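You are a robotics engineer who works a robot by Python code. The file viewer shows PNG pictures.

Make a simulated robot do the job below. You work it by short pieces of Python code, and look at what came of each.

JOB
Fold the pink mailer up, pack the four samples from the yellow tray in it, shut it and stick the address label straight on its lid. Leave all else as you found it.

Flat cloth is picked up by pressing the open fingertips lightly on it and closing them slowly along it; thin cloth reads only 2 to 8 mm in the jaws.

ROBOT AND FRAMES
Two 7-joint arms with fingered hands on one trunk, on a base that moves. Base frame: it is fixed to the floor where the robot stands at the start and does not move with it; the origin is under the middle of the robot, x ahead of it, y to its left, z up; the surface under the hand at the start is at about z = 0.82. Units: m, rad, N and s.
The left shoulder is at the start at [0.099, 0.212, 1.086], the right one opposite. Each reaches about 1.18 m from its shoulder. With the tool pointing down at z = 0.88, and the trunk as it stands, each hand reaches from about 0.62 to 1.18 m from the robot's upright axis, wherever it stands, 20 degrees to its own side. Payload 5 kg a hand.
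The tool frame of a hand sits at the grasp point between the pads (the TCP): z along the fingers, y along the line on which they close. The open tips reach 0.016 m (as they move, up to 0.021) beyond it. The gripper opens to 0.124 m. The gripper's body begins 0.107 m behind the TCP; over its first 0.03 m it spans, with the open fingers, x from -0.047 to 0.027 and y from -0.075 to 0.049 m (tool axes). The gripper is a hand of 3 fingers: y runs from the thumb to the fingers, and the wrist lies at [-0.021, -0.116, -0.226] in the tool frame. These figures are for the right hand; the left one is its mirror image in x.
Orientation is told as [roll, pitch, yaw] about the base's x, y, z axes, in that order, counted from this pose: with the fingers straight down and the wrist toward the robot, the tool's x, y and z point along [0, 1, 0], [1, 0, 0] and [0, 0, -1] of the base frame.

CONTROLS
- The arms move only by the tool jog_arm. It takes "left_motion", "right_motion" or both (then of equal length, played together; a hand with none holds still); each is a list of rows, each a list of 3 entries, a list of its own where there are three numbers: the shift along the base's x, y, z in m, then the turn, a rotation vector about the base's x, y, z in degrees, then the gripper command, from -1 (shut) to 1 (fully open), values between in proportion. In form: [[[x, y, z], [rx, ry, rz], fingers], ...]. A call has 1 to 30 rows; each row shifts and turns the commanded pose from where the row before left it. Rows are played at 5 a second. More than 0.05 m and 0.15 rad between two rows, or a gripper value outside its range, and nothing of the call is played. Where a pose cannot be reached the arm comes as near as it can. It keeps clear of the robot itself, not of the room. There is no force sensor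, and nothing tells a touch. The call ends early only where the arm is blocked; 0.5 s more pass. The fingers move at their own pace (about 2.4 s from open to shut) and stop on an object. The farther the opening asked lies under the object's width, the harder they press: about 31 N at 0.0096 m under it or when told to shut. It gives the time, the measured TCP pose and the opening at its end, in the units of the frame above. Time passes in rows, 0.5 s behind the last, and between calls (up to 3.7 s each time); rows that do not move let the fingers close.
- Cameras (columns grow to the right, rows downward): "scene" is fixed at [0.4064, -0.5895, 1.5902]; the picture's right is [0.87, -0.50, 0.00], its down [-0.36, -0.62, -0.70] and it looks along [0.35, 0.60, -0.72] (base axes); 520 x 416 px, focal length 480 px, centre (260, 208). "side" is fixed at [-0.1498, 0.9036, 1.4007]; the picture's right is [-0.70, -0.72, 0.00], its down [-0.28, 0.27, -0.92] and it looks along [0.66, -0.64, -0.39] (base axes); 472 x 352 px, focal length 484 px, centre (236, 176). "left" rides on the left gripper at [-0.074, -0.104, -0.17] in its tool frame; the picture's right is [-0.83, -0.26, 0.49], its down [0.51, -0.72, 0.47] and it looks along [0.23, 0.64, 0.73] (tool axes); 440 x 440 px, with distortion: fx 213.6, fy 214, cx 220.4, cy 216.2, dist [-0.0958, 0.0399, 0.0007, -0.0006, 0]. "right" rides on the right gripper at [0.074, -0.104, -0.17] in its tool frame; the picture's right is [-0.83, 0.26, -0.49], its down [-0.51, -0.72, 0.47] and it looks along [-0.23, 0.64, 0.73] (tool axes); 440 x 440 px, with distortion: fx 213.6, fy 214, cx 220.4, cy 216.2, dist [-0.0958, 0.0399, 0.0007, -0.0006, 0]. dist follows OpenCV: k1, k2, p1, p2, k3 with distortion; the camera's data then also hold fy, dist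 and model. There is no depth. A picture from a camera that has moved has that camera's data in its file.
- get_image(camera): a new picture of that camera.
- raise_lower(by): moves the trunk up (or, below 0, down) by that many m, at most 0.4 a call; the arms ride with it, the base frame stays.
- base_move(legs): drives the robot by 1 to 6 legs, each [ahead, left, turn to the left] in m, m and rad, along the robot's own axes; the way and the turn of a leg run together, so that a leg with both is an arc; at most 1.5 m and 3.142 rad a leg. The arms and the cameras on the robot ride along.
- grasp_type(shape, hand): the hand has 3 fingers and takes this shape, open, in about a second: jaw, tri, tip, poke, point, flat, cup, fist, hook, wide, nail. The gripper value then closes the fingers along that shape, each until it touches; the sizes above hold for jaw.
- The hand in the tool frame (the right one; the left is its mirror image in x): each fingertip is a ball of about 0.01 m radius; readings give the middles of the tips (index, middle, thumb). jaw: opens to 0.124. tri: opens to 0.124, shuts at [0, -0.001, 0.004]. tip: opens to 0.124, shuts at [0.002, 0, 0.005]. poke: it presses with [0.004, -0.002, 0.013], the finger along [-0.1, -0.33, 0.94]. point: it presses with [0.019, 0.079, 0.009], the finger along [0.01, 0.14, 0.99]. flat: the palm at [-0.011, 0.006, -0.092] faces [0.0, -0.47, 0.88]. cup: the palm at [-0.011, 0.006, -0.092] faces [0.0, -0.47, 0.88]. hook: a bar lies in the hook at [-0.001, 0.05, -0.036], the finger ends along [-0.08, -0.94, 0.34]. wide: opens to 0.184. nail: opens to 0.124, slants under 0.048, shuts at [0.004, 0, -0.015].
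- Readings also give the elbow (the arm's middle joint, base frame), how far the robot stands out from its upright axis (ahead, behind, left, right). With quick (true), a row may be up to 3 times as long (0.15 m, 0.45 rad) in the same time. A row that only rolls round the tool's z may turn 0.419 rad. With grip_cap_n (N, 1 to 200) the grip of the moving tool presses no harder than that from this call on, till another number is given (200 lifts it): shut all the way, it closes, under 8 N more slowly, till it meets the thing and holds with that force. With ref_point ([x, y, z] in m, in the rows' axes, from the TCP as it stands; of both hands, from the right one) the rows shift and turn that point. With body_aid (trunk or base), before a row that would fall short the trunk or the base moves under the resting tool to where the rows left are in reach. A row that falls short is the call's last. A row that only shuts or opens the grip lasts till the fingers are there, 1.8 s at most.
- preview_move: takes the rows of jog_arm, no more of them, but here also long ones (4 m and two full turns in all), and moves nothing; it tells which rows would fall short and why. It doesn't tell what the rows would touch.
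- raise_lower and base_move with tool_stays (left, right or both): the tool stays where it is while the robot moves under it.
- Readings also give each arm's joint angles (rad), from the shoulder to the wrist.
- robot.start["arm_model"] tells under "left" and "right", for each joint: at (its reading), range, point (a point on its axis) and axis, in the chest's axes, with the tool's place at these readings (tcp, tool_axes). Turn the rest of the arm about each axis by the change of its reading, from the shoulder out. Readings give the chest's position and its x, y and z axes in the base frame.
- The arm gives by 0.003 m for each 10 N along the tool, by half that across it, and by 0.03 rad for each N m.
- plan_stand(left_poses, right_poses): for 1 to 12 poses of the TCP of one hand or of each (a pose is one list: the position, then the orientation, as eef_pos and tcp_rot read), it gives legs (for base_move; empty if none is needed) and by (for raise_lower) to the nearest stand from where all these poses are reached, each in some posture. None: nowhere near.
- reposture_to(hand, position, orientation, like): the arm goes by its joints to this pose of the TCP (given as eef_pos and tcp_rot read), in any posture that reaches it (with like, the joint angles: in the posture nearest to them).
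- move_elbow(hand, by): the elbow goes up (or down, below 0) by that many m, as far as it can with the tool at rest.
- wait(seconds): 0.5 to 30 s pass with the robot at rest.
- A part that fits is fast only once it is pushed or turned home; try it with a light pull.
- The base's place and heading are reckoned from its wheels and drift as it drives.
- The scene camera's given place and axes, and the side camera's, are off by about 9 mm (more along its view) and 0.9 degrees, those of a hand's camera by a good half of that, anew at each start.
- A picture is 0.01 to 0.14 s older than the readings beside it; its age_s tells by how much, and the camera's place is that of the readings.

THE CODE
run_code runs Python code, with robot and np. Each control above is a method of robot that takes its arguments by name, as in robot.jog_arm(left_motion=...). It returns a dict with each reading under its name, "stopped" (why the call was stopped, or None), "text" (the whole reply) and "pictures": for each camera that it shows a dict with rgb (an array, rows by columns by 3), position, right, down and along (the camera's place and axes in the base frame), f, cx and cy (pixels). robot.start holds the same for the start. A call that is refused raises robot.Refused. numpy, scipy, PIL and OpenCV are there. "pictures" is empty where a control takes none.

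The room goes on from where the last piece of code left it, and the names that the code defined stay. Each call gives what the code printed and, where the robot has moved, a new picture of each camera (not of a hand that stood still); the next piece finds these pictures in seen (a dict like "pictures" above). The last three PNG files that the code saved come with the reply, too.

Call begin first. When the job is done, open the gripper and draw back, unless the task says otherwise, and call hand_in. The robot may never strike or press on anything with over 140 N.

Request:
begin()

```text
The code runs in /workdir/runs/start0.
time_s: 0.0
left_eef_pos: [0.8043, 0.2115, 1.0861]
left_tcp_rot: [0.001, 0.0, 0.001]
left_width: 0.1237
left_shape: jaw
left_fingertips: [[-0.0087, 0.071, 0.0038], [0.0161, 0.0701, 0.0046], [-0.0004, -0.0718, 0.0016]]
left_joint angles: [1.862, 0.569, -0.536, 1.791, 0.813, -1.974, 0.623]
left_elbow: [0.5, 0.4552, 0.9783]
right_eef_pos: [0.607, -0.3366, 1.0984]
right_tcp_rot: [-0.002, 0.0, 0.0]
right_width: 0.1238
right_shape: jaw
right_fingertips: [[0.0091, 0.0709, 0.0042], [-0.0164, 0.0723, 0.005], [-0.0001, -0.0724, 0.0022]]
right_joint angles: [1.782, 1.117, -0.424, 2.204, -1.827, 1.899, -2.344]
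right_elbow: [0.3155, -0.6328, 1.0253]
trunk travel left (down, up): [-0.275, 0.288]
robot x, y, heading: [0.0011, -0.002, 0.002]
stands out: [0.901, 0.297, 0.549, 0.731]
chest position: [0.0822, -0.0002, 1.0984]
chest axes: [[0.8074, 0.0, -0.59], [0.0, 1.0, 0.0], [0.59, 0.0, 0.8074]]
at 0 s; pictures: scene, right, left, side
```

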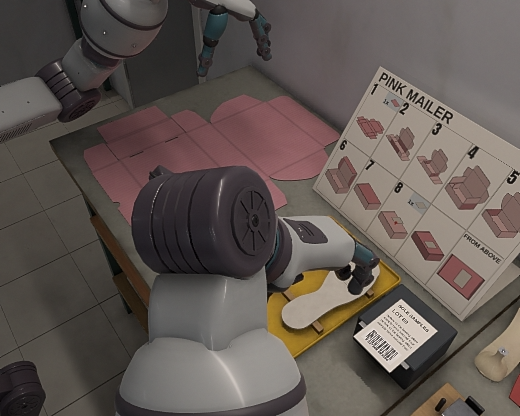

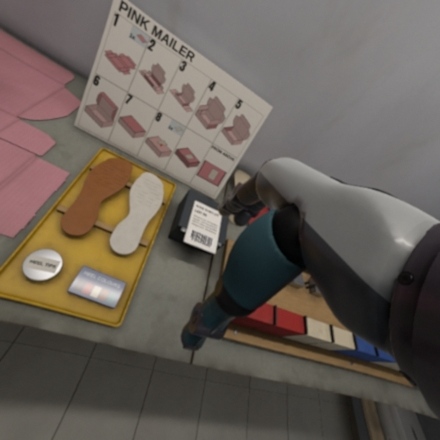

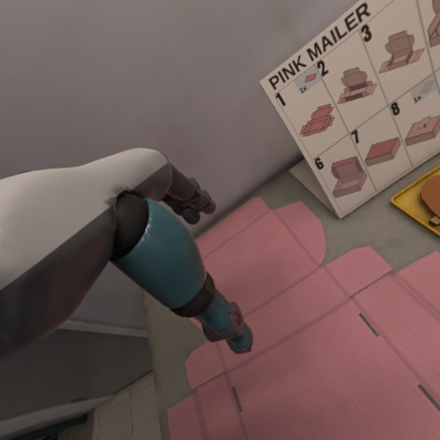

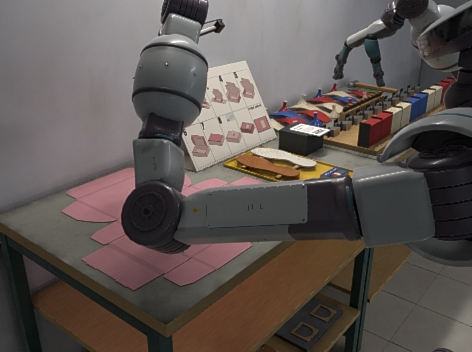

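```python
import time, os, json
s=robot.start
print(s.keys())
for k,v in s['pictures'].items():
    print(k,{kk:(vv if kk!='rgb' else vv.shape) for kk,vv in v.items()})
print(s['arm_model'])
print([m for m in dir(robot) if not m.startswith('_')])
from PIL import Image
def up(img,name,f=2,box=None):
    im=Image.fromarray(img)
    if box: im=im.crop(box)
    im=im.resize((int(im.width*f),int(im.height*f)),Image.LANCZOS)
    im.save(name)
up(s['pictures']['scene']['rgb'],'a.png',4,(300,50,520,330))
up(s['pictures']['right']['rgb'],'b.png',3,(0,0,300,350))
print(os.listdir('.'))
```

```text
dict_keys(['stopped', 'text', 'time_s', 'left_eef_pos', 'left_tcp_rot', 'left_width', 'left_shape', 'left_fingertips', 'left_joint angles', 'left_elbow', 'right_eef_pos', 'right_tcp_rot', 'right_width', 'right_shape', 'right_fingertips', 'right_joint angles', 'right_elbow', 'trunk travel left (down, up)', 'robot x, y, heading', 'stands out', 'chest position', 'chest axes', 'pictures', 'arm_model'])
scene {'position': array([ 0.4064, -0.5895,  1.5902]), 'right': array([ 0.8672, -0.4979,  0.    ]), 'down': array([-0.3573, -0.6223, -0.6964]), 'along': array([ 0.3468,  0.604 , -0.7176]), 'f': 480.1, 'cx': 260.0, 'cy': 208.0, 'age_s': 0.099, 'rgb': (416, 520, 3)}
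right {'position': array([ 0.5023, -0.2631,  1.2697]), 'right': array([ 0.2619, -0.8308,  0.4911]), 'down': array([-0.7216, -0.5064, -0.4719]), 'along': array([ 0.6408, -0.2308, -0.7322]), 'f': 213.6, 'cx': 220.4, 'cy': 216.2, 'fy': 214.0, 'dist': array([-0.0958,  0.0399,  0.0007, -0.0006,  0.    ]), 'model': 'radial', 'age_s': 0.016, 'rgb': (440, 440, 3)}
left {'position': array([0.701 , 0.1382, 1.2558]), 'right': array([-0.2609, -0.8288, -0.495 ]), 'down': array([-0.7221,  0.508 , -0.4698]), 'along': array([ 0.6408,  0.2349, -0.7309]), 'f': 213.6, 'cx': 220.4, 'cy': 216.2, 'fy': 214.0, 'dist': array([-0.0958,  0.0399,  0.0007, -0.0006,  0.    ]), 'model': 'radial', 'age_s': 0.02, 'rgb': (440, 440, 3)}
side {'position': array([-0.1498,  0.9036,  1.4007]), 'right': array([-0.6956, -0.7184,  0.    ]), 'down': array([-0.2811,  0.2721, -0.9203]), 'along': array([ 0.6612, -0.6402, -0.3912]), 'f': 483.6, 'cx': 236.0, 'cy': 176.0, 'age_s': 0.065, 'rgb': (352, 472, 3)}
{'left': {'at': [1.86227, 0.56985, -0.53564, 1.79106, 0.8142, -1.97467, 0.62378], 'range': [[-1.15192, 2.96706], [-0.40143, 2.56563], [-2.56563, 2.56563], [0.03491, 2.51327], [-2.86234, 2.86234], [-2.00713, 2.00713], [-3.00197, 3.00197]], 'point': [[0.02, 0.1279, 0.0], [0.02, 0.2117, 0.0], [0.1357, 0.2891, 0.0347], [0.4064, 0.4544, 0.1482], [0.4122, 0.394, 0.2808], [0.3641, 0.2326, 0.5295], [0.4168, 0.2327, 0.5135]], 'axis': [[0.0, -1.0, 0.0], [-0.2874, 0.0, 0.9578], [-0.8065, -0.5395, -0.242], [0.5911, -0.724, -0.3556], [0.16, 0.5373, -0.8281], [-0.1691, -0.8116, -0.5592], [-0.9572, -0.0001, 0.2895]], 'slides': [False, False, False, False, False, False, False], 'tcp': [0.5907, 0.2113, 0.4157], 'tool_axes': [[0.0, 1.0, 0.0001], [0.8073, 0.0, 0.5902], [0.5902, 0.0001, -0.8073]]}, 'right': {'at': [1.78163, 1.11684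, -0.42377, 2.2047, -1.82753, 1.89874, -2.34398], 'range': [[-1.15192, 2.96706], [-0.40143, 2.56563], [-2.56563, 2.56563], [0.03491, 2.51327], [-2.86234, 2.86234], [-2.00713, 2.00713], [-3.00197, 3.00197]], 'point': [[0.02, -0.128, 0.0], [0.02, -0.2117, 0.0], [0.0815, -0.3407, 0.0132], [0.2313, -0.6352, 0.0787], [0.2309, -0.5616, 0.2046], [0.1958, -0.3581, 0.4226], [0.2485, -0.3581, 0.4067]], 'axis': [[0.0, -1.0, 0.0], [0.2093, 0.0, -0.9778], [0.4289, -0.8987, 0.0918], [-0.8871, -0.3998, 0.2307], [-0.1166, 0.6776, 0.7261], [-0.2067, 0.6985, -0.6851], [0.9572, -0.0006, -0.2894]], 'slides': [False, False, False, False, False, False, False], 'tcp': [0.4224, -0.3369, 0.3089], 'tool_axes': [[0.0006, 1.0, -0.0001], [0.8072, -0.0004, 0.5903], [0.5903, -0.0004, -0.8072]]}}
['Refused', 'start']
['now.json', '.link', '.new', 'a.png', '.mark', '.shown', 'printed.txt', 'pics', 'b.png']
at 0 s; pictures: a.png, b.png
```

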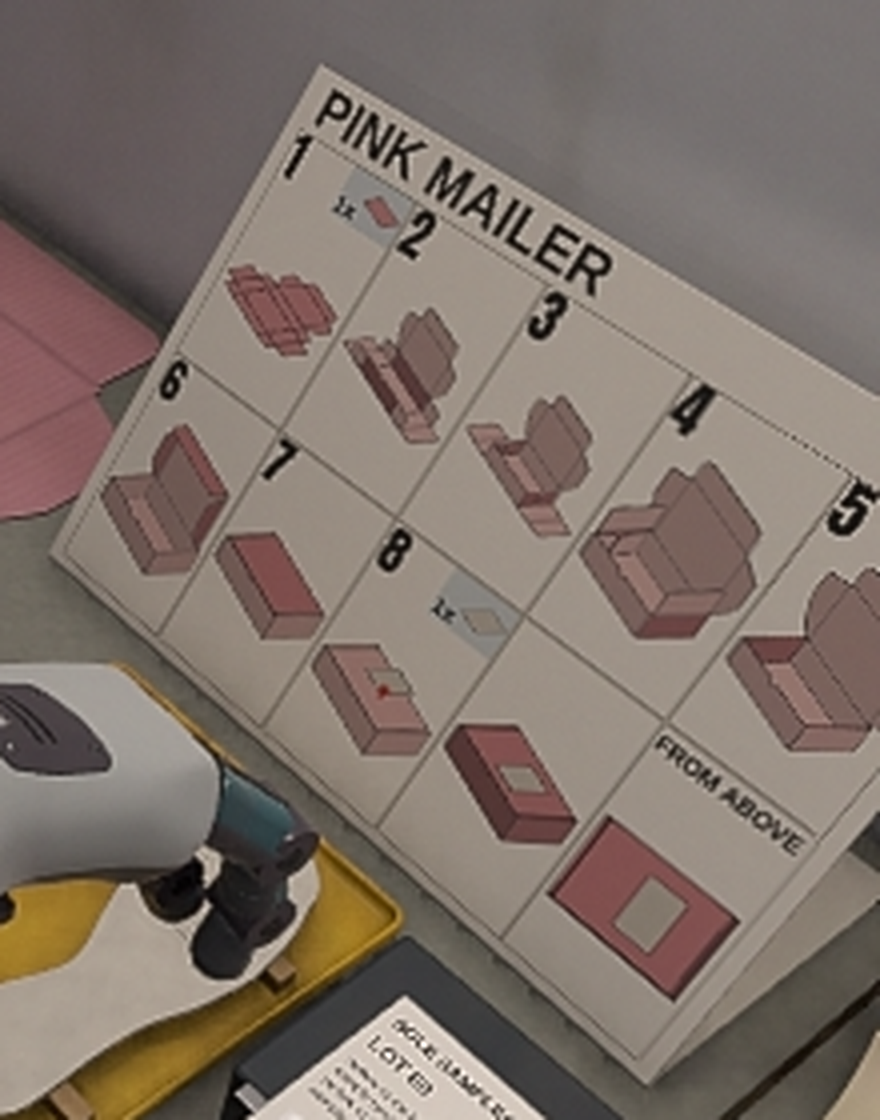

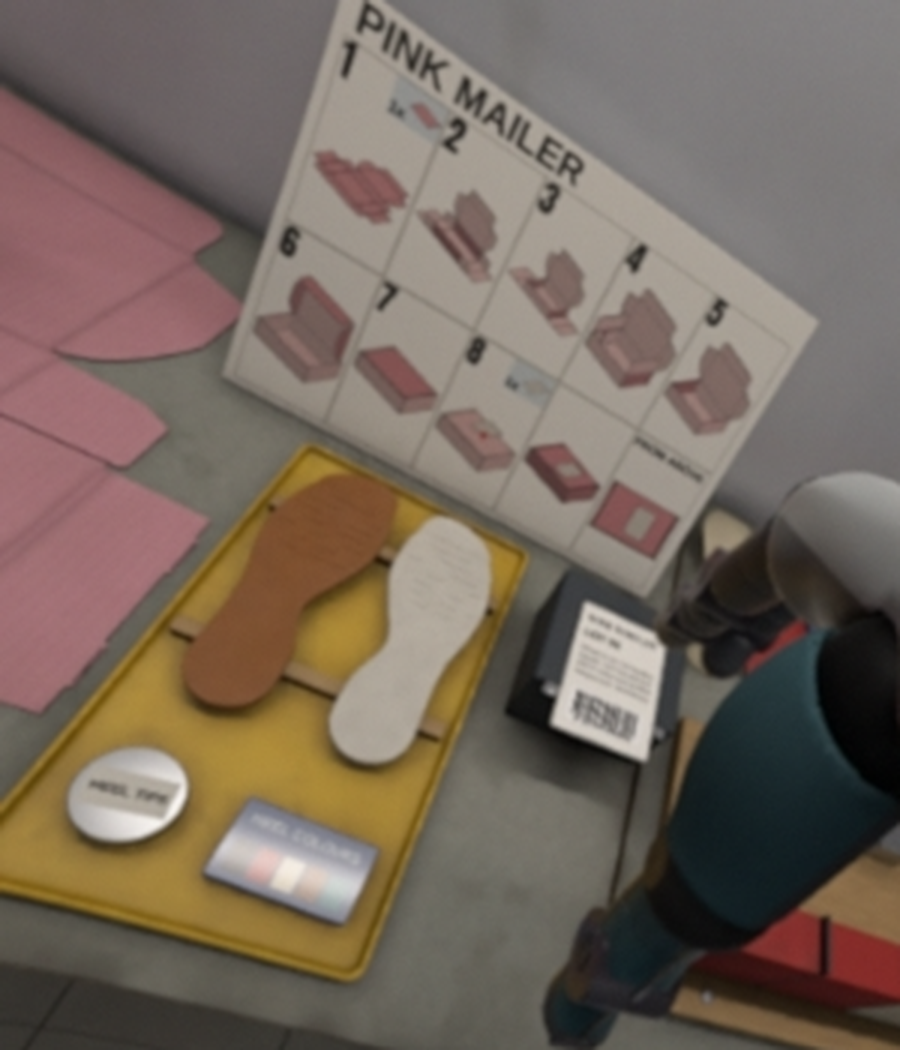

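```python
lib = r'''
import numpy as np, cv2, time, pickle
from PIL import Image, ImageDraw
from scipy.spatial.transform import Rotation as Rot
np.set_printoptions(precision=4, suppress=True, linewidth=160)
R0=np.array([[0,1,0],[1,0,0],[0,0,-1.]]).T
def rpy2R(rpy): return Rot.from_euler('xyz',rpy).as_matrix()@R0
def R2rpy(R): return Rot.from_matrix(R@R0.T).as_euler('xyz')
def Rd(r=0,p=0,y=0): return rpy2R(np.radians([r,p,y]))
def rot(ax,deg): 
    ax=np.array(ax,float); return Rot.from_rotvec(ax/np.linalg.norm(ax)*np.radians(deg)).as_matrix()
def A(*a): return np.array(a,float)
def unit(v): v=np.array(v,float); return v/np.linalg.norm(v)
def cam_R(c): return np.array([c['right'],c['down'],c['along']]).T
def Kof(c): return np.array([[c['f'],0,c['cx']],[0,c.get('fy',c['f']),c['cy']],[0,0,1.]])
def Dof(c): return np.array(c.get('dist',np.zeros(5)),float)
def ray(c,uv):
    p=cv2.undistortPointsIter(np.array(uv,float).reshape(-1,1,2),Kof(c),Dof(c),None,None,(3,50,1e-9)).reshape(-1,2)
    d=np.c_[p,np.ones(len(p))]@cam_R(c).T
    return d/np.linalg.norm(d,axis=1)[:,None]
def onz(c,uv,z):
    d=ray(c,uv); o=np.array(c['position']); t=(z-o[2])/d[:,2]
    return (o+d*t[:,None]).squeeze()
def onplane(c,uv,p0,n):
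    d=ray(c,uv); o=np.array(c['position']); t=((np.array(p0)-o)@np.array(n))/(d@np.array(n))
    return (o+d*t[:,None]).squeeze()
def proj(c,P):
    P=np.array(P,float).reshape(-1,3); Q=(P-c['position'])@cam_R(c)
    z=np.where(Q[:,2]>1e-3,Q[:,2],np.nan)
    x=Q[:,0]/z; y=Q[:,1]/z; k=Dof(c); r2=x*x+y*y
    s=1+k[0]*r2+k[1]*r2*r2+k[4]*r2**3
    xd=x*s+2*k[2]*x*y+k[3]*(r2+2*x*x); yd=y*s+k[2]*(r2+2*y*y)+2*k[3]*x*y
    return np.c_[xd*c['f']+c['cx'],yd*c.get('fy',c['f'])+c['cy']]
def tri(obs):
    M=np.zeros((3,3));b=np.zeros(3)
    for c,uv in obs:
        d=ray(c,uv)[0]; Pm=np.eye(3)-np.outer(d,d); M+=Pm; b+=Pm@np.array(c['position'])
    X=np.linalg.solve(M,b)
    return X,[float(np.linalg.norm(proj(c,X)[0]-np.array(uv))) for c,uv in obs]
def up(img,name,f=2,box=None,grid=0,gain=1.0):
    if isinstance(img,dict): img=img['rgb']
    im=Image.fromarray(np.clip(img.astype(float)*gain,0,255).astype(np.uint8))
    if box is None: box=(0,0,im.width,im.height)
    im=im.crop(box)
    im=im.resize((int(im.width*f),int(im.height*f)),Image.BICUBIC)
    if grid:
        d=ImageDraw.Draw(im)
        for u in range((box[0]//grid+1)*grid,box[2],grid):
            x=(u-box[0]+.5)*f; d.line([x,0,x,8],fill=(255,255,0)); d.text((x+2,8),str(u),fill=(255,255,0))
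            for v in range((box[1]//grid+1)*grid,box[3],grid):
                y=(v-box[1]+.5)*f; d.line([x-2,y,x+2,y],fill=(0,255,255)); d.line([x,y-2,x,y+2],fill=(0,255,255))
        for v in range((box[1]//grid+1)*grid,box[3],grid):
            y=(v-box[1]+.5)*f; d.line([0,y,8,y],fill=(255,255,0)); d.text((10,y-5),str(v),fill=(255,255,0))
    if name: im.save(name)
    return im
def ortho(c,z,x0,x1,y0,y1,res=0.001,name=None,grid=0.05,gain=1.0):
    # top view: picture up = +x, picture right = -y
    xs=np.arange(x1,x0,-res); ys=np.arange(y1,y0,-res)
    X,Y=np.meshgrid(xs,ys,indexing='ij')
    uv=proj(c,np.c_[X.ravel(),Y.ravel(),np.full(X.size,z)]); uv=np.nan_to_num(uv,nan=-10).astype(np.float32)
    im=cv2.remap(c['rgb'],uv[:,0].reshape(X.shape),uv[:,1].reshape(X.shape),cv2.INTER_CUBIC)
    im=np.clip(im.astype(float)*gain,0,255).astype(np.uint8)
    if name:
        I=Image.fromarray(im); d=ImageDraw.Draw(I)
        if grid:
            gx=np.arange(np.ceil(x0/grid)*grid,x1,grid); gy=np.arange(np.ceil(y0/grid)*grid,y1,grid)
            for x in gx:
                v=(x1-x)/res; d.text((2,v-5),'%.2f'%x,fill=(255,255,0))
                for y in gy:
                    u=(y1-y)/res; d.line([u-3,v,u+3,v],fill=(0,255,255)); d.line([u,v-3,u,v+3],fill=(0,255,255))
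            for y in gy: d.text(((y1-y)/res-10,2),'%.2f'%y,fill=(255,255,0))
        I.save(name)
    return im
'''
open('lib.py','w').write(lib); exec(lib)
P=robot.start['pictures']
ortho(P['scene'],0.82,0.4,1.25,-0.6,0.75,0.0012,'a.png',0.1,1.3)
ortho(P['side'],0.82,0.4,1.25,-0.6,0.75,0.0012,'b.png',0.1,1.3)
ortho(P['right'],0.82,0.4,1.25,-0.6,0.75,0.0012,'c.png',0.1,1.3)
```

```text
at 0 s; pictures: a.png, b.png, c.png
```

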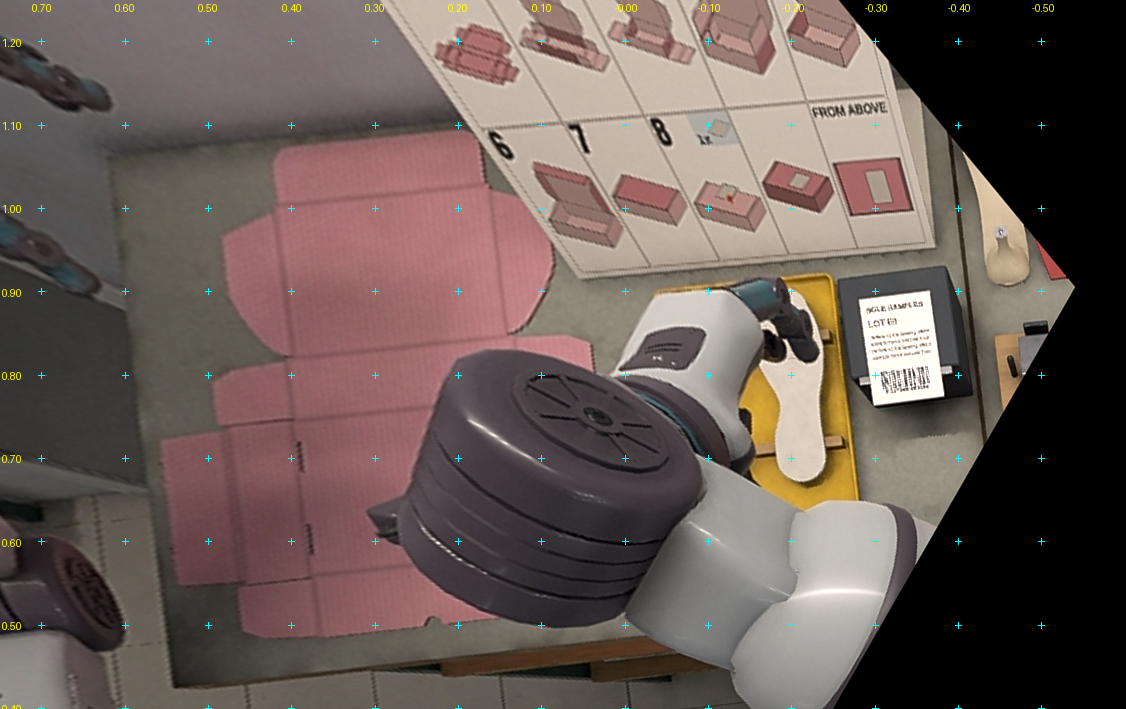

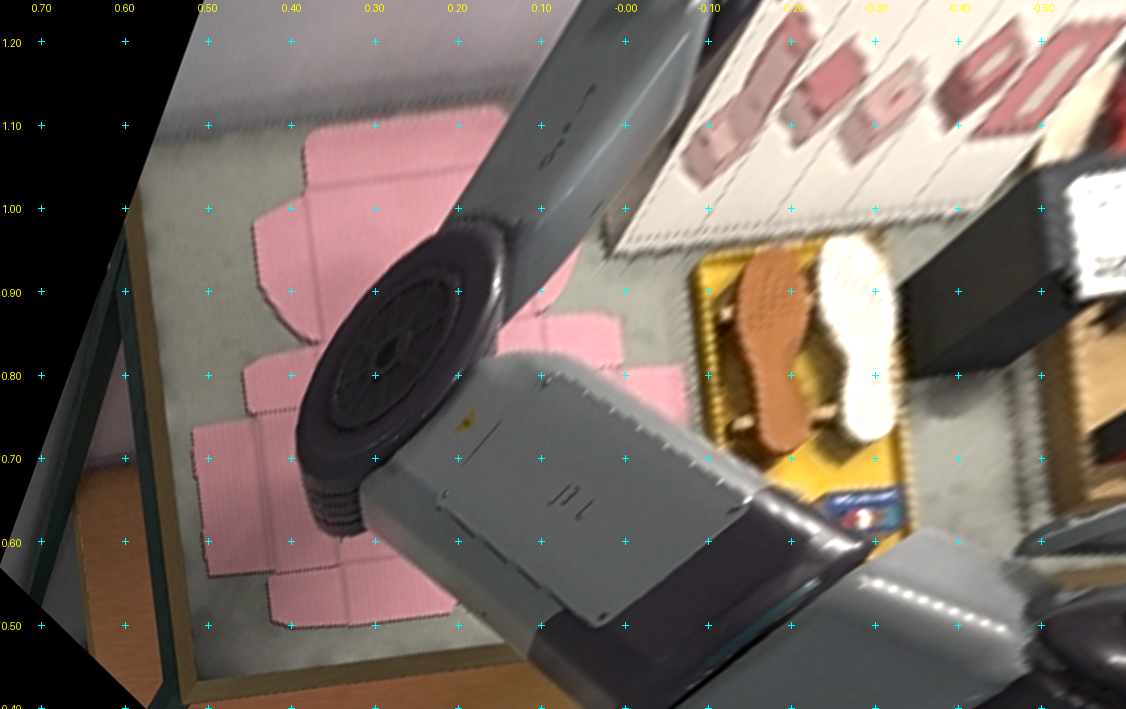

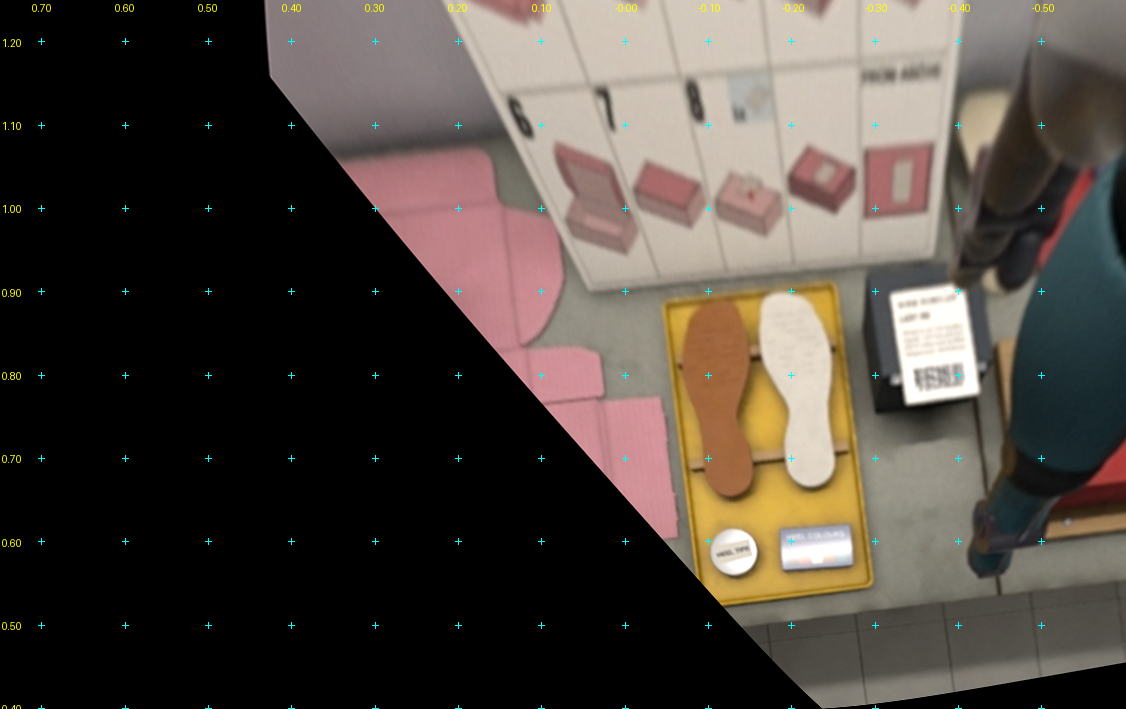

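```python
lib2 = r'''
class S: pass
if 'ST' not in globals():
    ST=S(); ST.r=robot.start; ST.g={'left':1.0,'right':1.0}; ST.cmd={}; ST.pics={}
def pose(h,r=None):
    r=r or ST.r
    return np.array(r[h+'_eef_pos']), rpy2R(r[h+'_tcp_rot'])
def upd(r):
    if 'left_eef_pos' in r: ST.r=r
    return r
def show(hs=('left','right')):
    r=ST.r
    for h in hs:
        print(h,np.array(r[h+'_eef_pos']),np.degrees(r[h+'_tcp_rot']).round(1),'w',r[h+'_width'],r[h+'_shape'],'q',np.array(r[h+'_joint angles']).round(2),'elb',np.array(r[h+'_elbow']).round(2))
    print('t',r['time_s'],'stopped',r['stopped'],'chest',r['chest position'],'base',r['robot x, y, heading'])
def tips(h):
    p,R=pose(h); return p+np.array(ST.r[h+'_fingertips'])@R.T
def interp(p,R,wps,g,step,astep):
    out=[]
    for w in wps:
        p2=p if w[0] is None else np.array(w[0],float); R2=R if (len(w)<2 or w[1] is None) else w[1]
        g2=g if (len(w)<3 or w[2] is None) else w[2]
        rv=Rot.from_matrix(R2@R.T).as_rotvec()
        n=max(1,int(np.ceil(max(np.linalg.norm(p2-p)/step,np.linalg.norm(rv)/astep)-1e-6)))
        for i in range(1,n+1):
            out.append((p+(p2-p)*i/n, Rot.from_rotvec(rv*i/n).as_matrix()@R, g2))
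        p,R,g=p2,R2,g2
    return out
def torows(p,R,seq):
    rows=[]
    for p2,R2,g in seq:
        rows.append([list(map(float,p2-p)),list(map(float,np.degrees(Rot.from_matrix(R2@R.T).as_rotvec()))),float(g)]); p,R=p2,R2
    return rows
def start_of(h):
    return pose(h)
def go(left=None,right=None,step=0.04,astep=0.13,quiet=False,**kw):
    seqs={}
    for h,w in (('left',left),('right',right)):
        if w is None: continue
        if isinstance(w,tuple): w=[w]
        p,R=start_of(h); seqs[h]=interp(p,R,w,ST.g[h],step,astep)
    return play(seqs,quiet=quiet,**kw)
def play(seqs,quiet=False,**kw):
    n=max(len(s) for s in seqs.values())
    for h in seqs: seqs[h]=list(seqs[h])+[seqs[h][-1]]*(n-len(seqs[h]))
    rows={h:torows(*start_of(h),seqs[h]) for h in seqs}
    for i in range(0,n,30):
        r=upd(robot.jog_arm(**{h+'_motion':rows[h][i:i+30] for h in rows},**kw))
        for h in seqs:
            e=seqs[h][min(i+30,n)-1]; ST.g[h]=e[2]; ST.cmd[h]=e
        if r['stopped']:
            print('STOPPED',r['stopped']); break
    if not quiet:
        for h in seqs:
            p,R=pose(h); e=seqs[h][-1]
            print(h,'err',(p-e[0]).round(4),'ang',np.degrees(Rot.from_matrix(R@e[1].T).as_rotvec()).round(1))
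        show(list(seqs))
    return r
def prev(left=None,right=None,step=0.04,astep=0.13):
    a={}
    for h,w in (('left',left),('right',right)):
        if w is None: continue
        if isinstance(w,tuple): w=[w]
        p,R=start_of(h); a[h+'_motion']=torows(p,R,interp(p,R,w,ST.g[h],10,3.2))
    r=robot.preview_move(**a); print(r['text']); return r
def img(c):
    r=robot.get_image(camera=c); return r['pictures'][c]
def look(h,campos,target,roll=0):
    # tool pose that puts the hand camera at campos, looking at target; picture upright turned by roll
    sx=1 if h=='right' else -1
    C=np.array([[-0.83,0.26*sx,-0.49*sx],[-0.51*sx,-0.72,0.47],[-0.23*sx,0.64,0.73]]).T
    U,_,V=np.linalg.svd(C); C=U@V
    a=unit(np.array(target)-np.array(campos)); r=unit(np.cross(a,[0,0,1])) if abs(a[2])<0.98 else A(0,-1,0)
    r=unit(r-a*(r@a)); d=np.cross(a,r)
    W=rot(a,roll)@np.array([r,d,a]).T
    R=W@C.T
    return np.array(campos)-R@A(0.074*sx,-0.104,-0.17),R
'''
open('lib2.py','w').write(lib2); exec(lib2)
# board corners
for a,b in [((380.5,66.5),(113,-2)),((313,188.5),(74.5,125.5)),((462,320.5),(215,198))]:
    print(tri([(P['scene'],a),(P['right'],b)]))
p,R=look('right',(0.70,-0.16,1.10),(0.99,-0.15,0.95),-25)
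print(p,np.degrees(R2rpy(R)))
prev(right=(p,R))
```

```text
(array([1.1152, 0.1053, 1.0436]), [3.420825373420837, 5.284692423670173])
(array([0.923 , 0.0592, 0.8026]), [2.6960815989076, 2.6522127459550484])
(array([ 0.9588, -0.371 ,  0.811 ]), [1.4662679746752247, 0.8970698061650251])
[ 0.8688 -0.1769  0.9719] [ 12.7165 -22.6091   6.1113]
every row is in reach
right fingertips at the last pose, as now bent (base frame): [[0.933, -0.161, 0.997], [0.939, -0.184, 0.992], [0.803, -0.184, 0.942]]
at 0 s; pictures: scene, side
```

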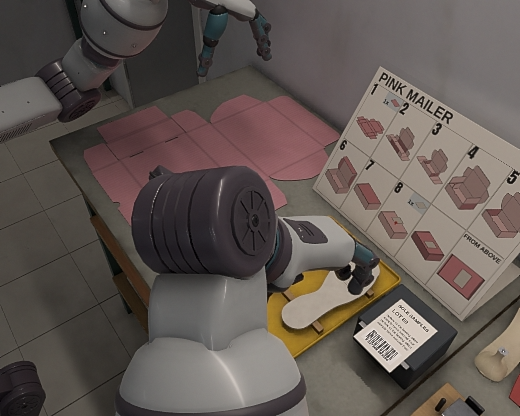

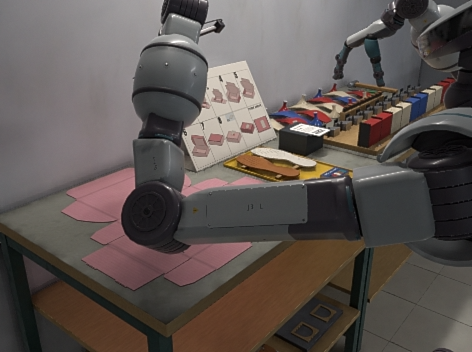

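```python
pR,RR=look('right',(0.78,-0.12,1.16),(1.0,-0.2,0.90),-20)
print(pR,np.degrees(R2rpy(RR)))
pL,RL=look('left',(0.68,0.25,1.25),(0.72,0.33,0.82),0)
print(pL,np.degrees(R2rpy(RL)))
prev(right=(pR,RR)); prev(left=(pL,RL))
```

```text
[ 0.8774 -0.1761  0.9796] [ 17.5213  -2.1035 -19.9993]
[0.6757 0.2527 1.0375] [-22.0689  28.7602  80.8704]
every row is in reach
right fingertips at the last pose, as now bent (base frame): [[0.947, -0.192, 0.981], [0.94, -0.214, 0.973], [0.809, -0.151, 0.975]]
every row is in reach
left fingertips at the last pose, as now bent (base frame): [[0.696, 0.312, 1.002], [0.673, 0.311, 0.993], [0.667, 0.189, 1.07]]
at 0 s; pictures: scene, side
```

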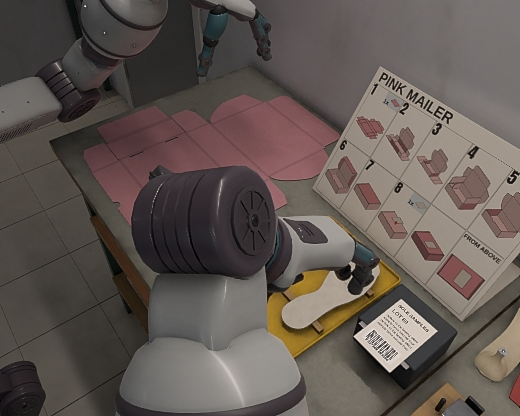

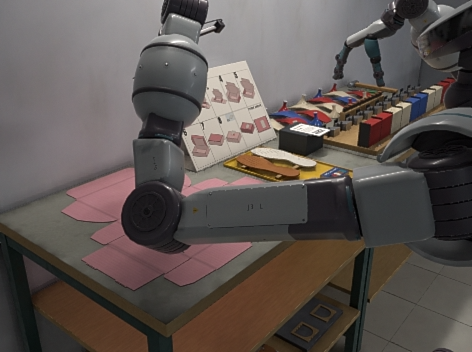

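```python
r=go(right=[((0.75,-0.25,1.08),None),(pR+A(0,0,0.01),RR)], left=[((0.72,0.36,1.12),Rd(0,15,0))])
print(r['text'])
up(r['pictures']['right'],'a.png',2.5)
```

```text
left err [ 0.0003  0.0001 -0.0013] ang [ 0.2  0.  -0.3]
right err [-0.0005 -0.0004 -0.0003] ang [0.1 0.1 0.1]
left [0.7203 0.3601 1.1187] [ 0.2 15.  -0.2] w 0.1235 jaw q [ 2.17  0.99 -0.9   1.72  1.38 -1.92  0.62] elb [0.38 0.59 1.1 ]
right [ 0.8769 -0.1765  0.9893] [ 17.6  -1.9 -19.9] w 0.124 jaw q [ 1.87  0.71 -0.86  1.76 -2.3   1.57 -1.93] elb [ 0.46 -0.5   0.99]
t 2.5 stopped None chest [0.0825, 0.0001, 1.0987] base [0.0012, -0.002, 0.002]
time_s: 2.5
left_eef_pos: [0.7203, 0.3601, 1.1187]
left_tcp_rot: [0.004, 0.262, -0.004]
left_width: 0.1235
left_shape: jaw
left_fingertips: [[-0.0087, 0.071, 0.0038], [0.0161, 0.0701, 0.0046], [-0.0004, -0.0718, 0.0016]]
left_joint angles: [2.169, 0.988, -0.897, 1.721, 1.382, -1.915, 0.618]
left_elbow: [0.384, 0.5927, 1.0995]
right_eef_pos: [0.8769, -0.1765, 0.9893]
right_tcp_rot: [0.307, -0.034, -0.347]
right_width: 0.124
right_shape: jaw
right_fingertips: [[0.0091, 0.0709, 0.0042], [-0.0164, 0.0723, 0.005], [-0.0001, -0.0724, 0.0022]]
right_joint angles: [1.868, 0.71, -0.864, 1.763, -2.304, 1.567, -1.93]
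right_elbow: [0.4639, -0.5015, 0.9856]
left joints allow a turn about the tool's z of: [1.92, -1.222]
right joints allow a turn about the tool's z of: [5.411, -0.873]
trunk travel left (down, up): [-0.275, 0.288]
robot x, y, heading: [0.0012, -0.002, 0.002]
stands out: [0.962, 0.297, 0.69, 0.599]
chest position: [0.0825, 0.0001, 1.0987]
chest axes: [[0.8074, -0.0002, -0.5901], [0.0001, 1.0, -0.0003], [0.5901, 0.0002, 0.8074]]
Traceback (most recent call last):
  File "code5", line 4, in <module>
    up(r['pictures']['right'],'a.png',2.5)
       ~~~~~~~~~~~~~^^^^^^^^^
KeyError: 'right'
at 2 s; pictures: scene, right, left, side
```

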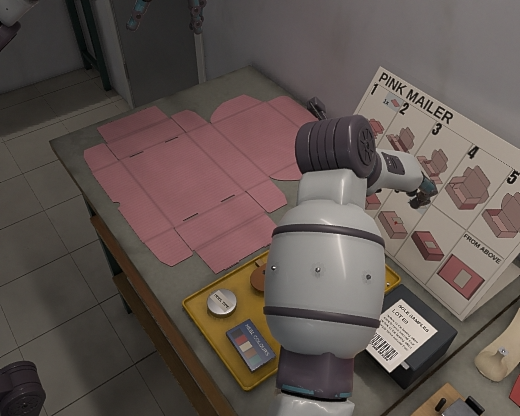

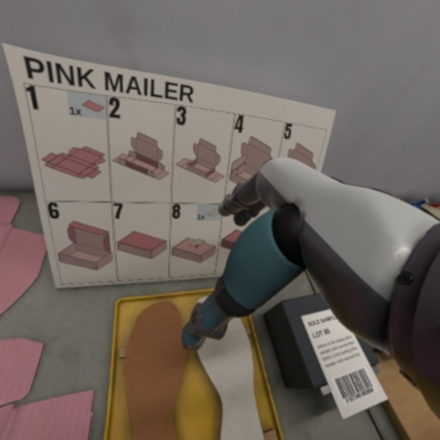

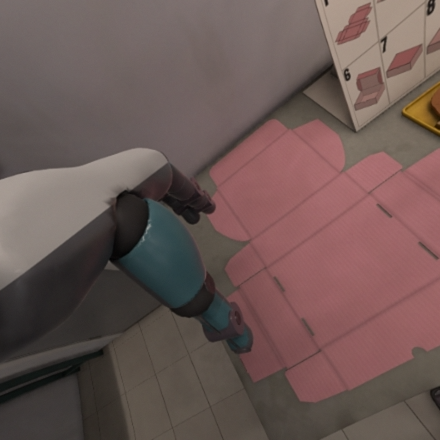

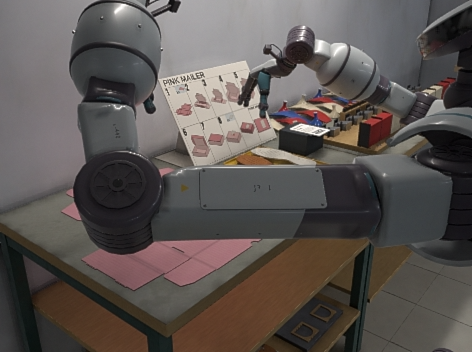

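```python
V1=dict(seen)
up(V1['right'],'a.png',4.5,(20,70,300,290),gain=1.4)
up(V1['scene'],'b.png',4,(70,80,350,290),grid=20,gain=1.4)
up(V1['left'],'c.png',4,(200,110,440,410),grid=20,gain=1.5)
```

```text
at 2 s; pictures: a.png, b.png, c.png
```

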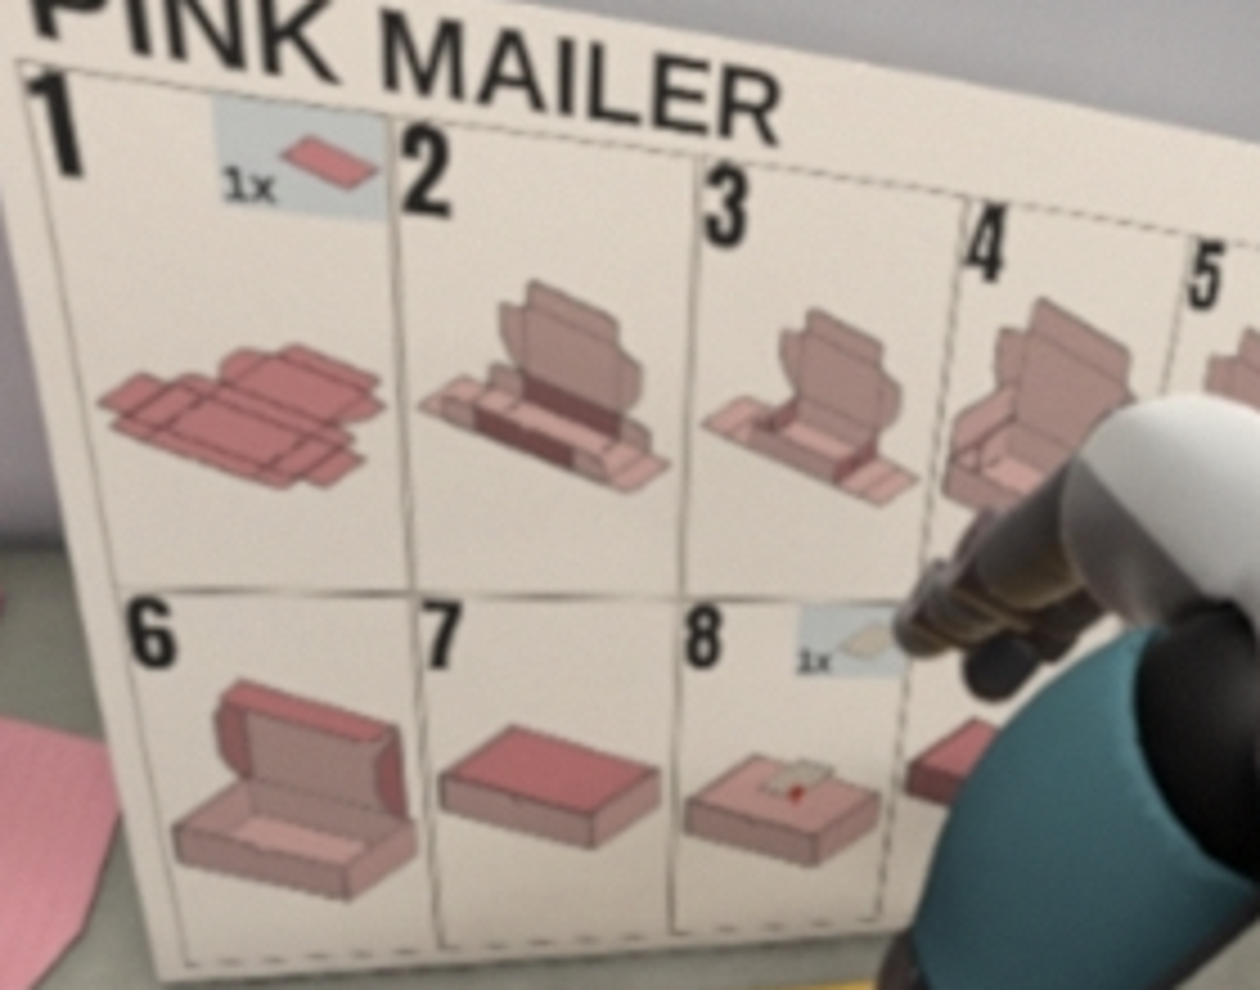

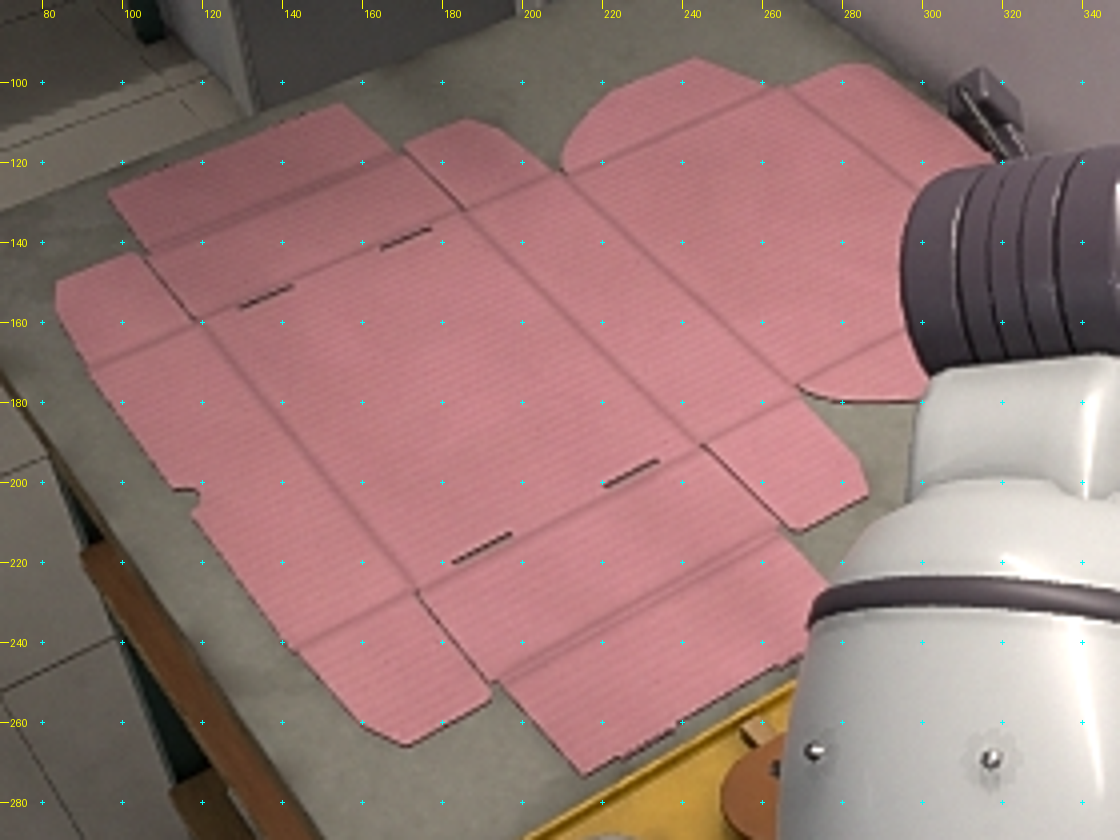

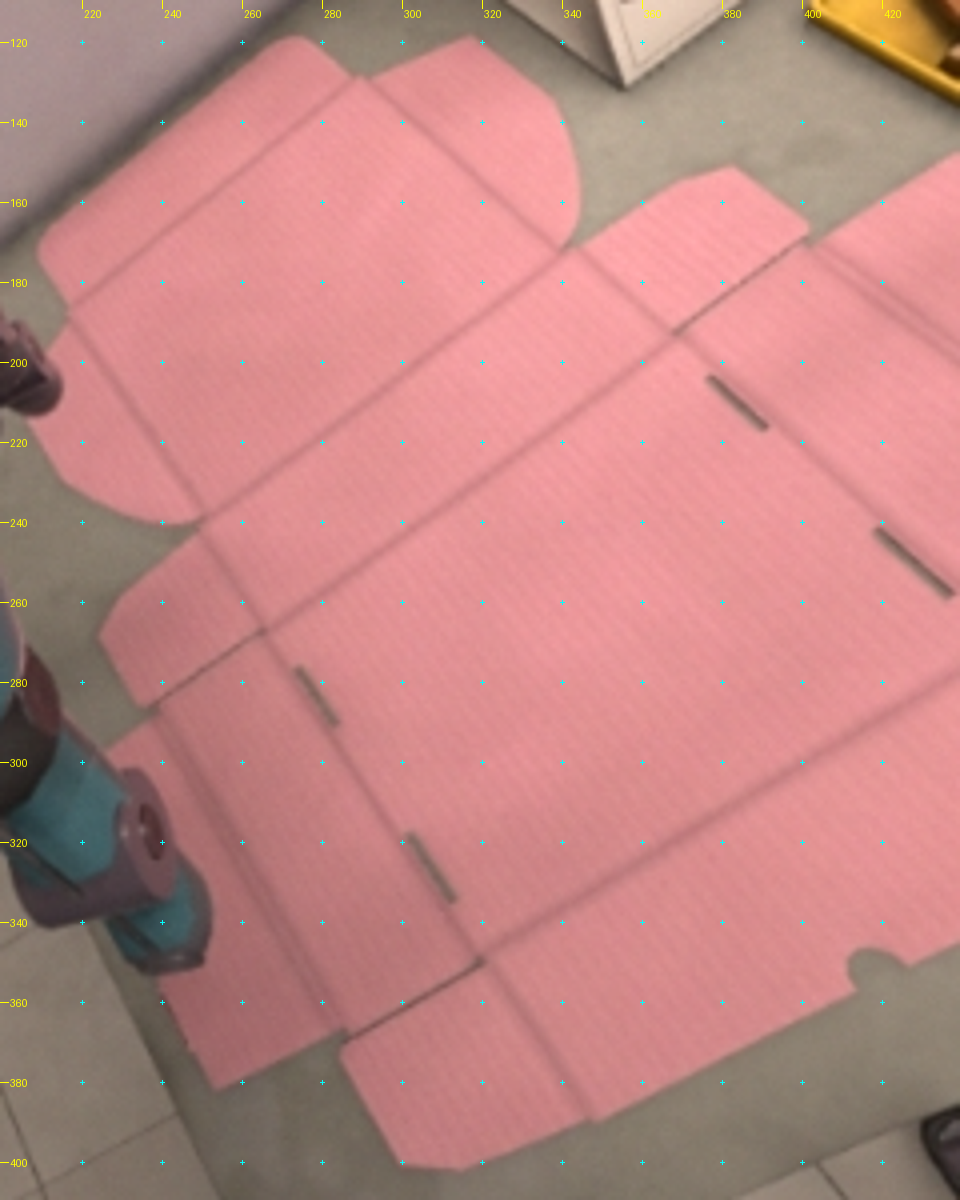

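```python
r=go(right=[(pR+A(0.0,-0.17,0.03),RR)], left=[((0.70,0.24,1.05),Rd(-15,25,50))])
V2={k:img(k) for k in ('right','left')}
up(V2['right'],'a.png',4.5,(0,70,280,300),gain=1.4)
```

```text
left err [0.     0.0003 0.0006] ang [-0.2 -0.2  0.3]
right err [-0.0004  0.0005  0.002 ] ang [ 0.1 -0.   0.2]
left [0.7    0.2403 1.0506] [-15.3  25.   50.2] w 0.1235 jaw q [ 2.25  1.01 -1.15  1.96  1.49 -1.83  1.92] elb [0.38 0.6  1.11]
right [ 0.877  -0.3456  1.0116] [ 17.6  -2.1 -19.8] w 0.124 jaw q [ 1.84  0.92 -0.75  1.68 -2.15  1.47 -2.17] elb [ 0.4  -0.58  0.99]
t 4.6 stopped None chest [0.0835, 0.0002, 1.0928] base [0.0012, -0.0021, 0.002]
at 5 s; pictures: scene, right, left, side, a.png
```

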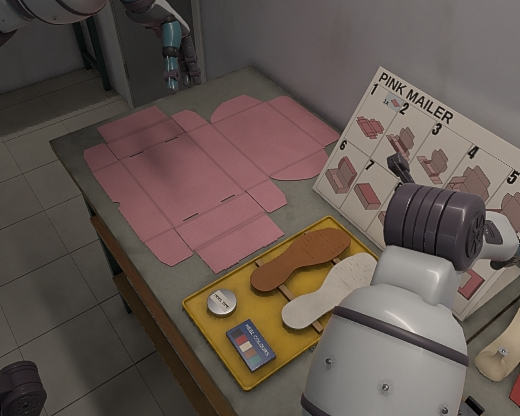

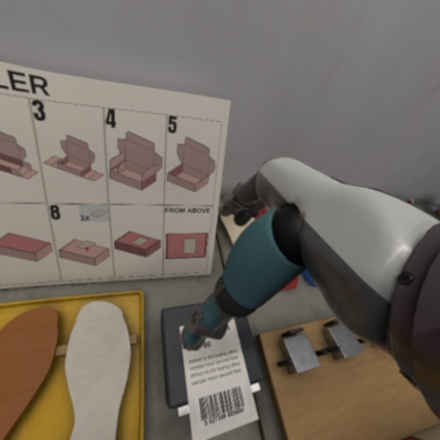

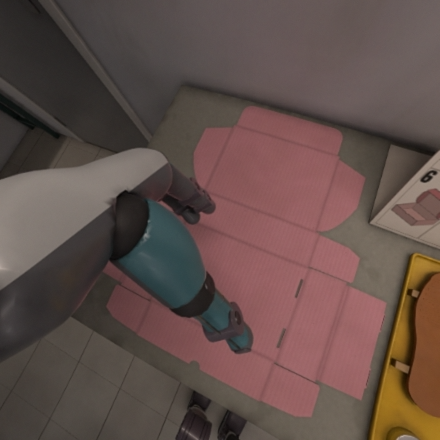

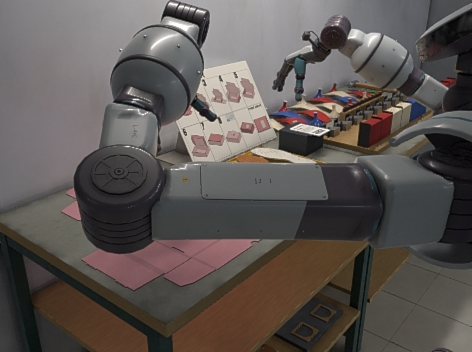

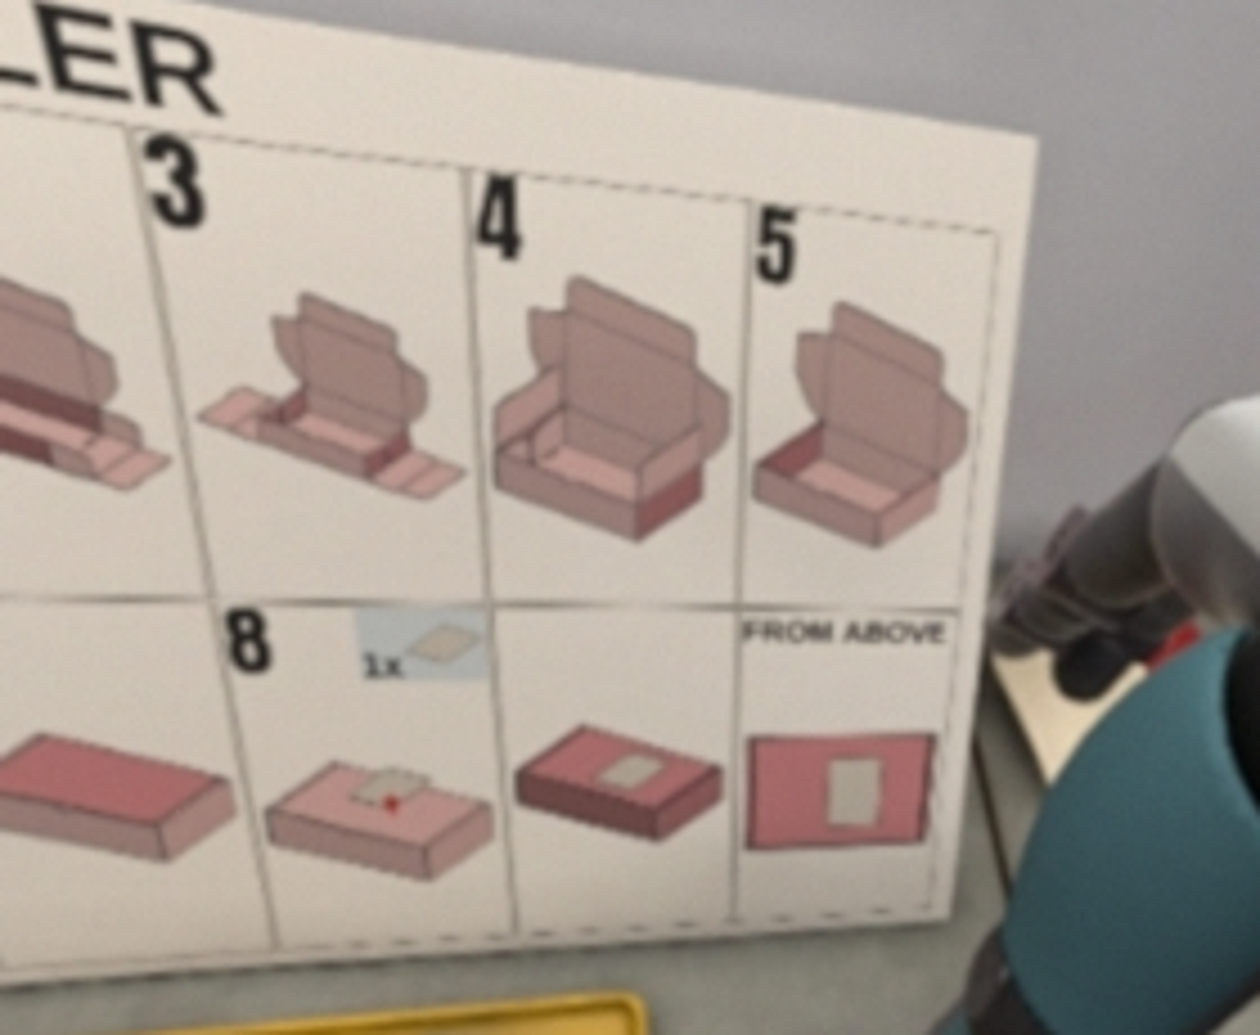

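```python
lib3 = r'''
from scipy.optimize import least_squares
AM=robot.start['arm_model']
def chest(r=None):
    r=r or ST.r
    return np.array(r['chest position']),np.array(r['chest axes']).T
def fk(h,q,ch=None,full=False):
    m=AM[h]; R=np.eye(3); t=np.zeros(3); pts=[]
    for i in range(7):
        a=np.array(m['axis'][i]); a=a/np.linalg.norm(a); p=np.array(m['point'][i])
        pts.append(R@p+t)
        Ri=Rot.from_rotvec(a*(q[i]-m['at'][i])).as_matrix()
        t=R@(p-Ri@p)+t; R=R@Ri
    cp,cR=ch or chest()
    P=cp+cR@(R@np.array(m['tcp'])+t); RR=cR@R@np.array(m['tool_axes']).T
    if full: return P,RR,cp+np.array(pts)@cR.T
    return P,RR
def ik(h,p,R,q0=None,ch=None,w=0.002):
    m=AM[h]; lo,hi=np.array(m['range']).T
    q0=np.array(ST.r[h+'_joint angles'] if q0 is None else q0); q0=np.clip(q0,lo+0.031,hi-0.031)
    def f(q):
        P,RR=fk(h,q,ch); return np.r_[P-p,0.3*Rot.from_matrix(RR@R.T).as_rotvec(),w*(q-q0)]
    s=least_squares(f,q0,bounds=(lo+0.03,hi-0.03))
    return s.x,np.linalg.norm(s.fun[:6])
'''
open('lib3.py','w').write(lib3); exec(lib3)
for h in ('left','right'):
    P_,R_,pts=fk(h,ST.r[h+'_joint angles'],full=True); p,R=pose(h)
    print(P_-p,np.degrees(Rot.from_matrix(R_@R.T).as_rotvec())); print(pts)
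ortho(seen['scene'],0.81,0.42,1.15,-0.35,0.65,0.001,'a.png',0.05,1.3)
ortho(V1['left'],0.81,0.42,1.15,-0.35,0.65,0.001,'b.png',0.05,1.3)
ortho(V2['left'],0.81,0.42,1.15,-0.35,0.65,0.001,'c.png',0.05,1.3)
V2['scene']=seen['scene']
```

```text
[-0.0005 -0.0003 -0.0003] [ 0.0246  0.0124 -0.0367]
[[0.0996 0.1281 1.0809]
 [0.0996 0.2119 1.0809]
 [0.1762 0.3332 1.0841]
 [0.3821 0.5988 1.1074]
 [0.48   0.5112 1.1709]
 [0.6282 0.2794 1.2914]
 [0.6448 0.2814 1.2389]]
[-0.0005 -0.0004 -0.0008] [-0.0055  0.0364 -0.1132]
[[ 0.0996 -0.1278  1.0809]
 [ 0.0996 -0.2115  1.0809]
 [ 0.1803 -0.3262  1.0502]
 [ 0.3963 -0.5789  0.996 ]
 [ 0.519  -0.5358  1.0622]
 [ 0.7304 -0.3871  1.215 ]
 [ 0.7675 -0.3864  1.1744]]
at 5 s; pictures: a.png, b.png, c.png
```

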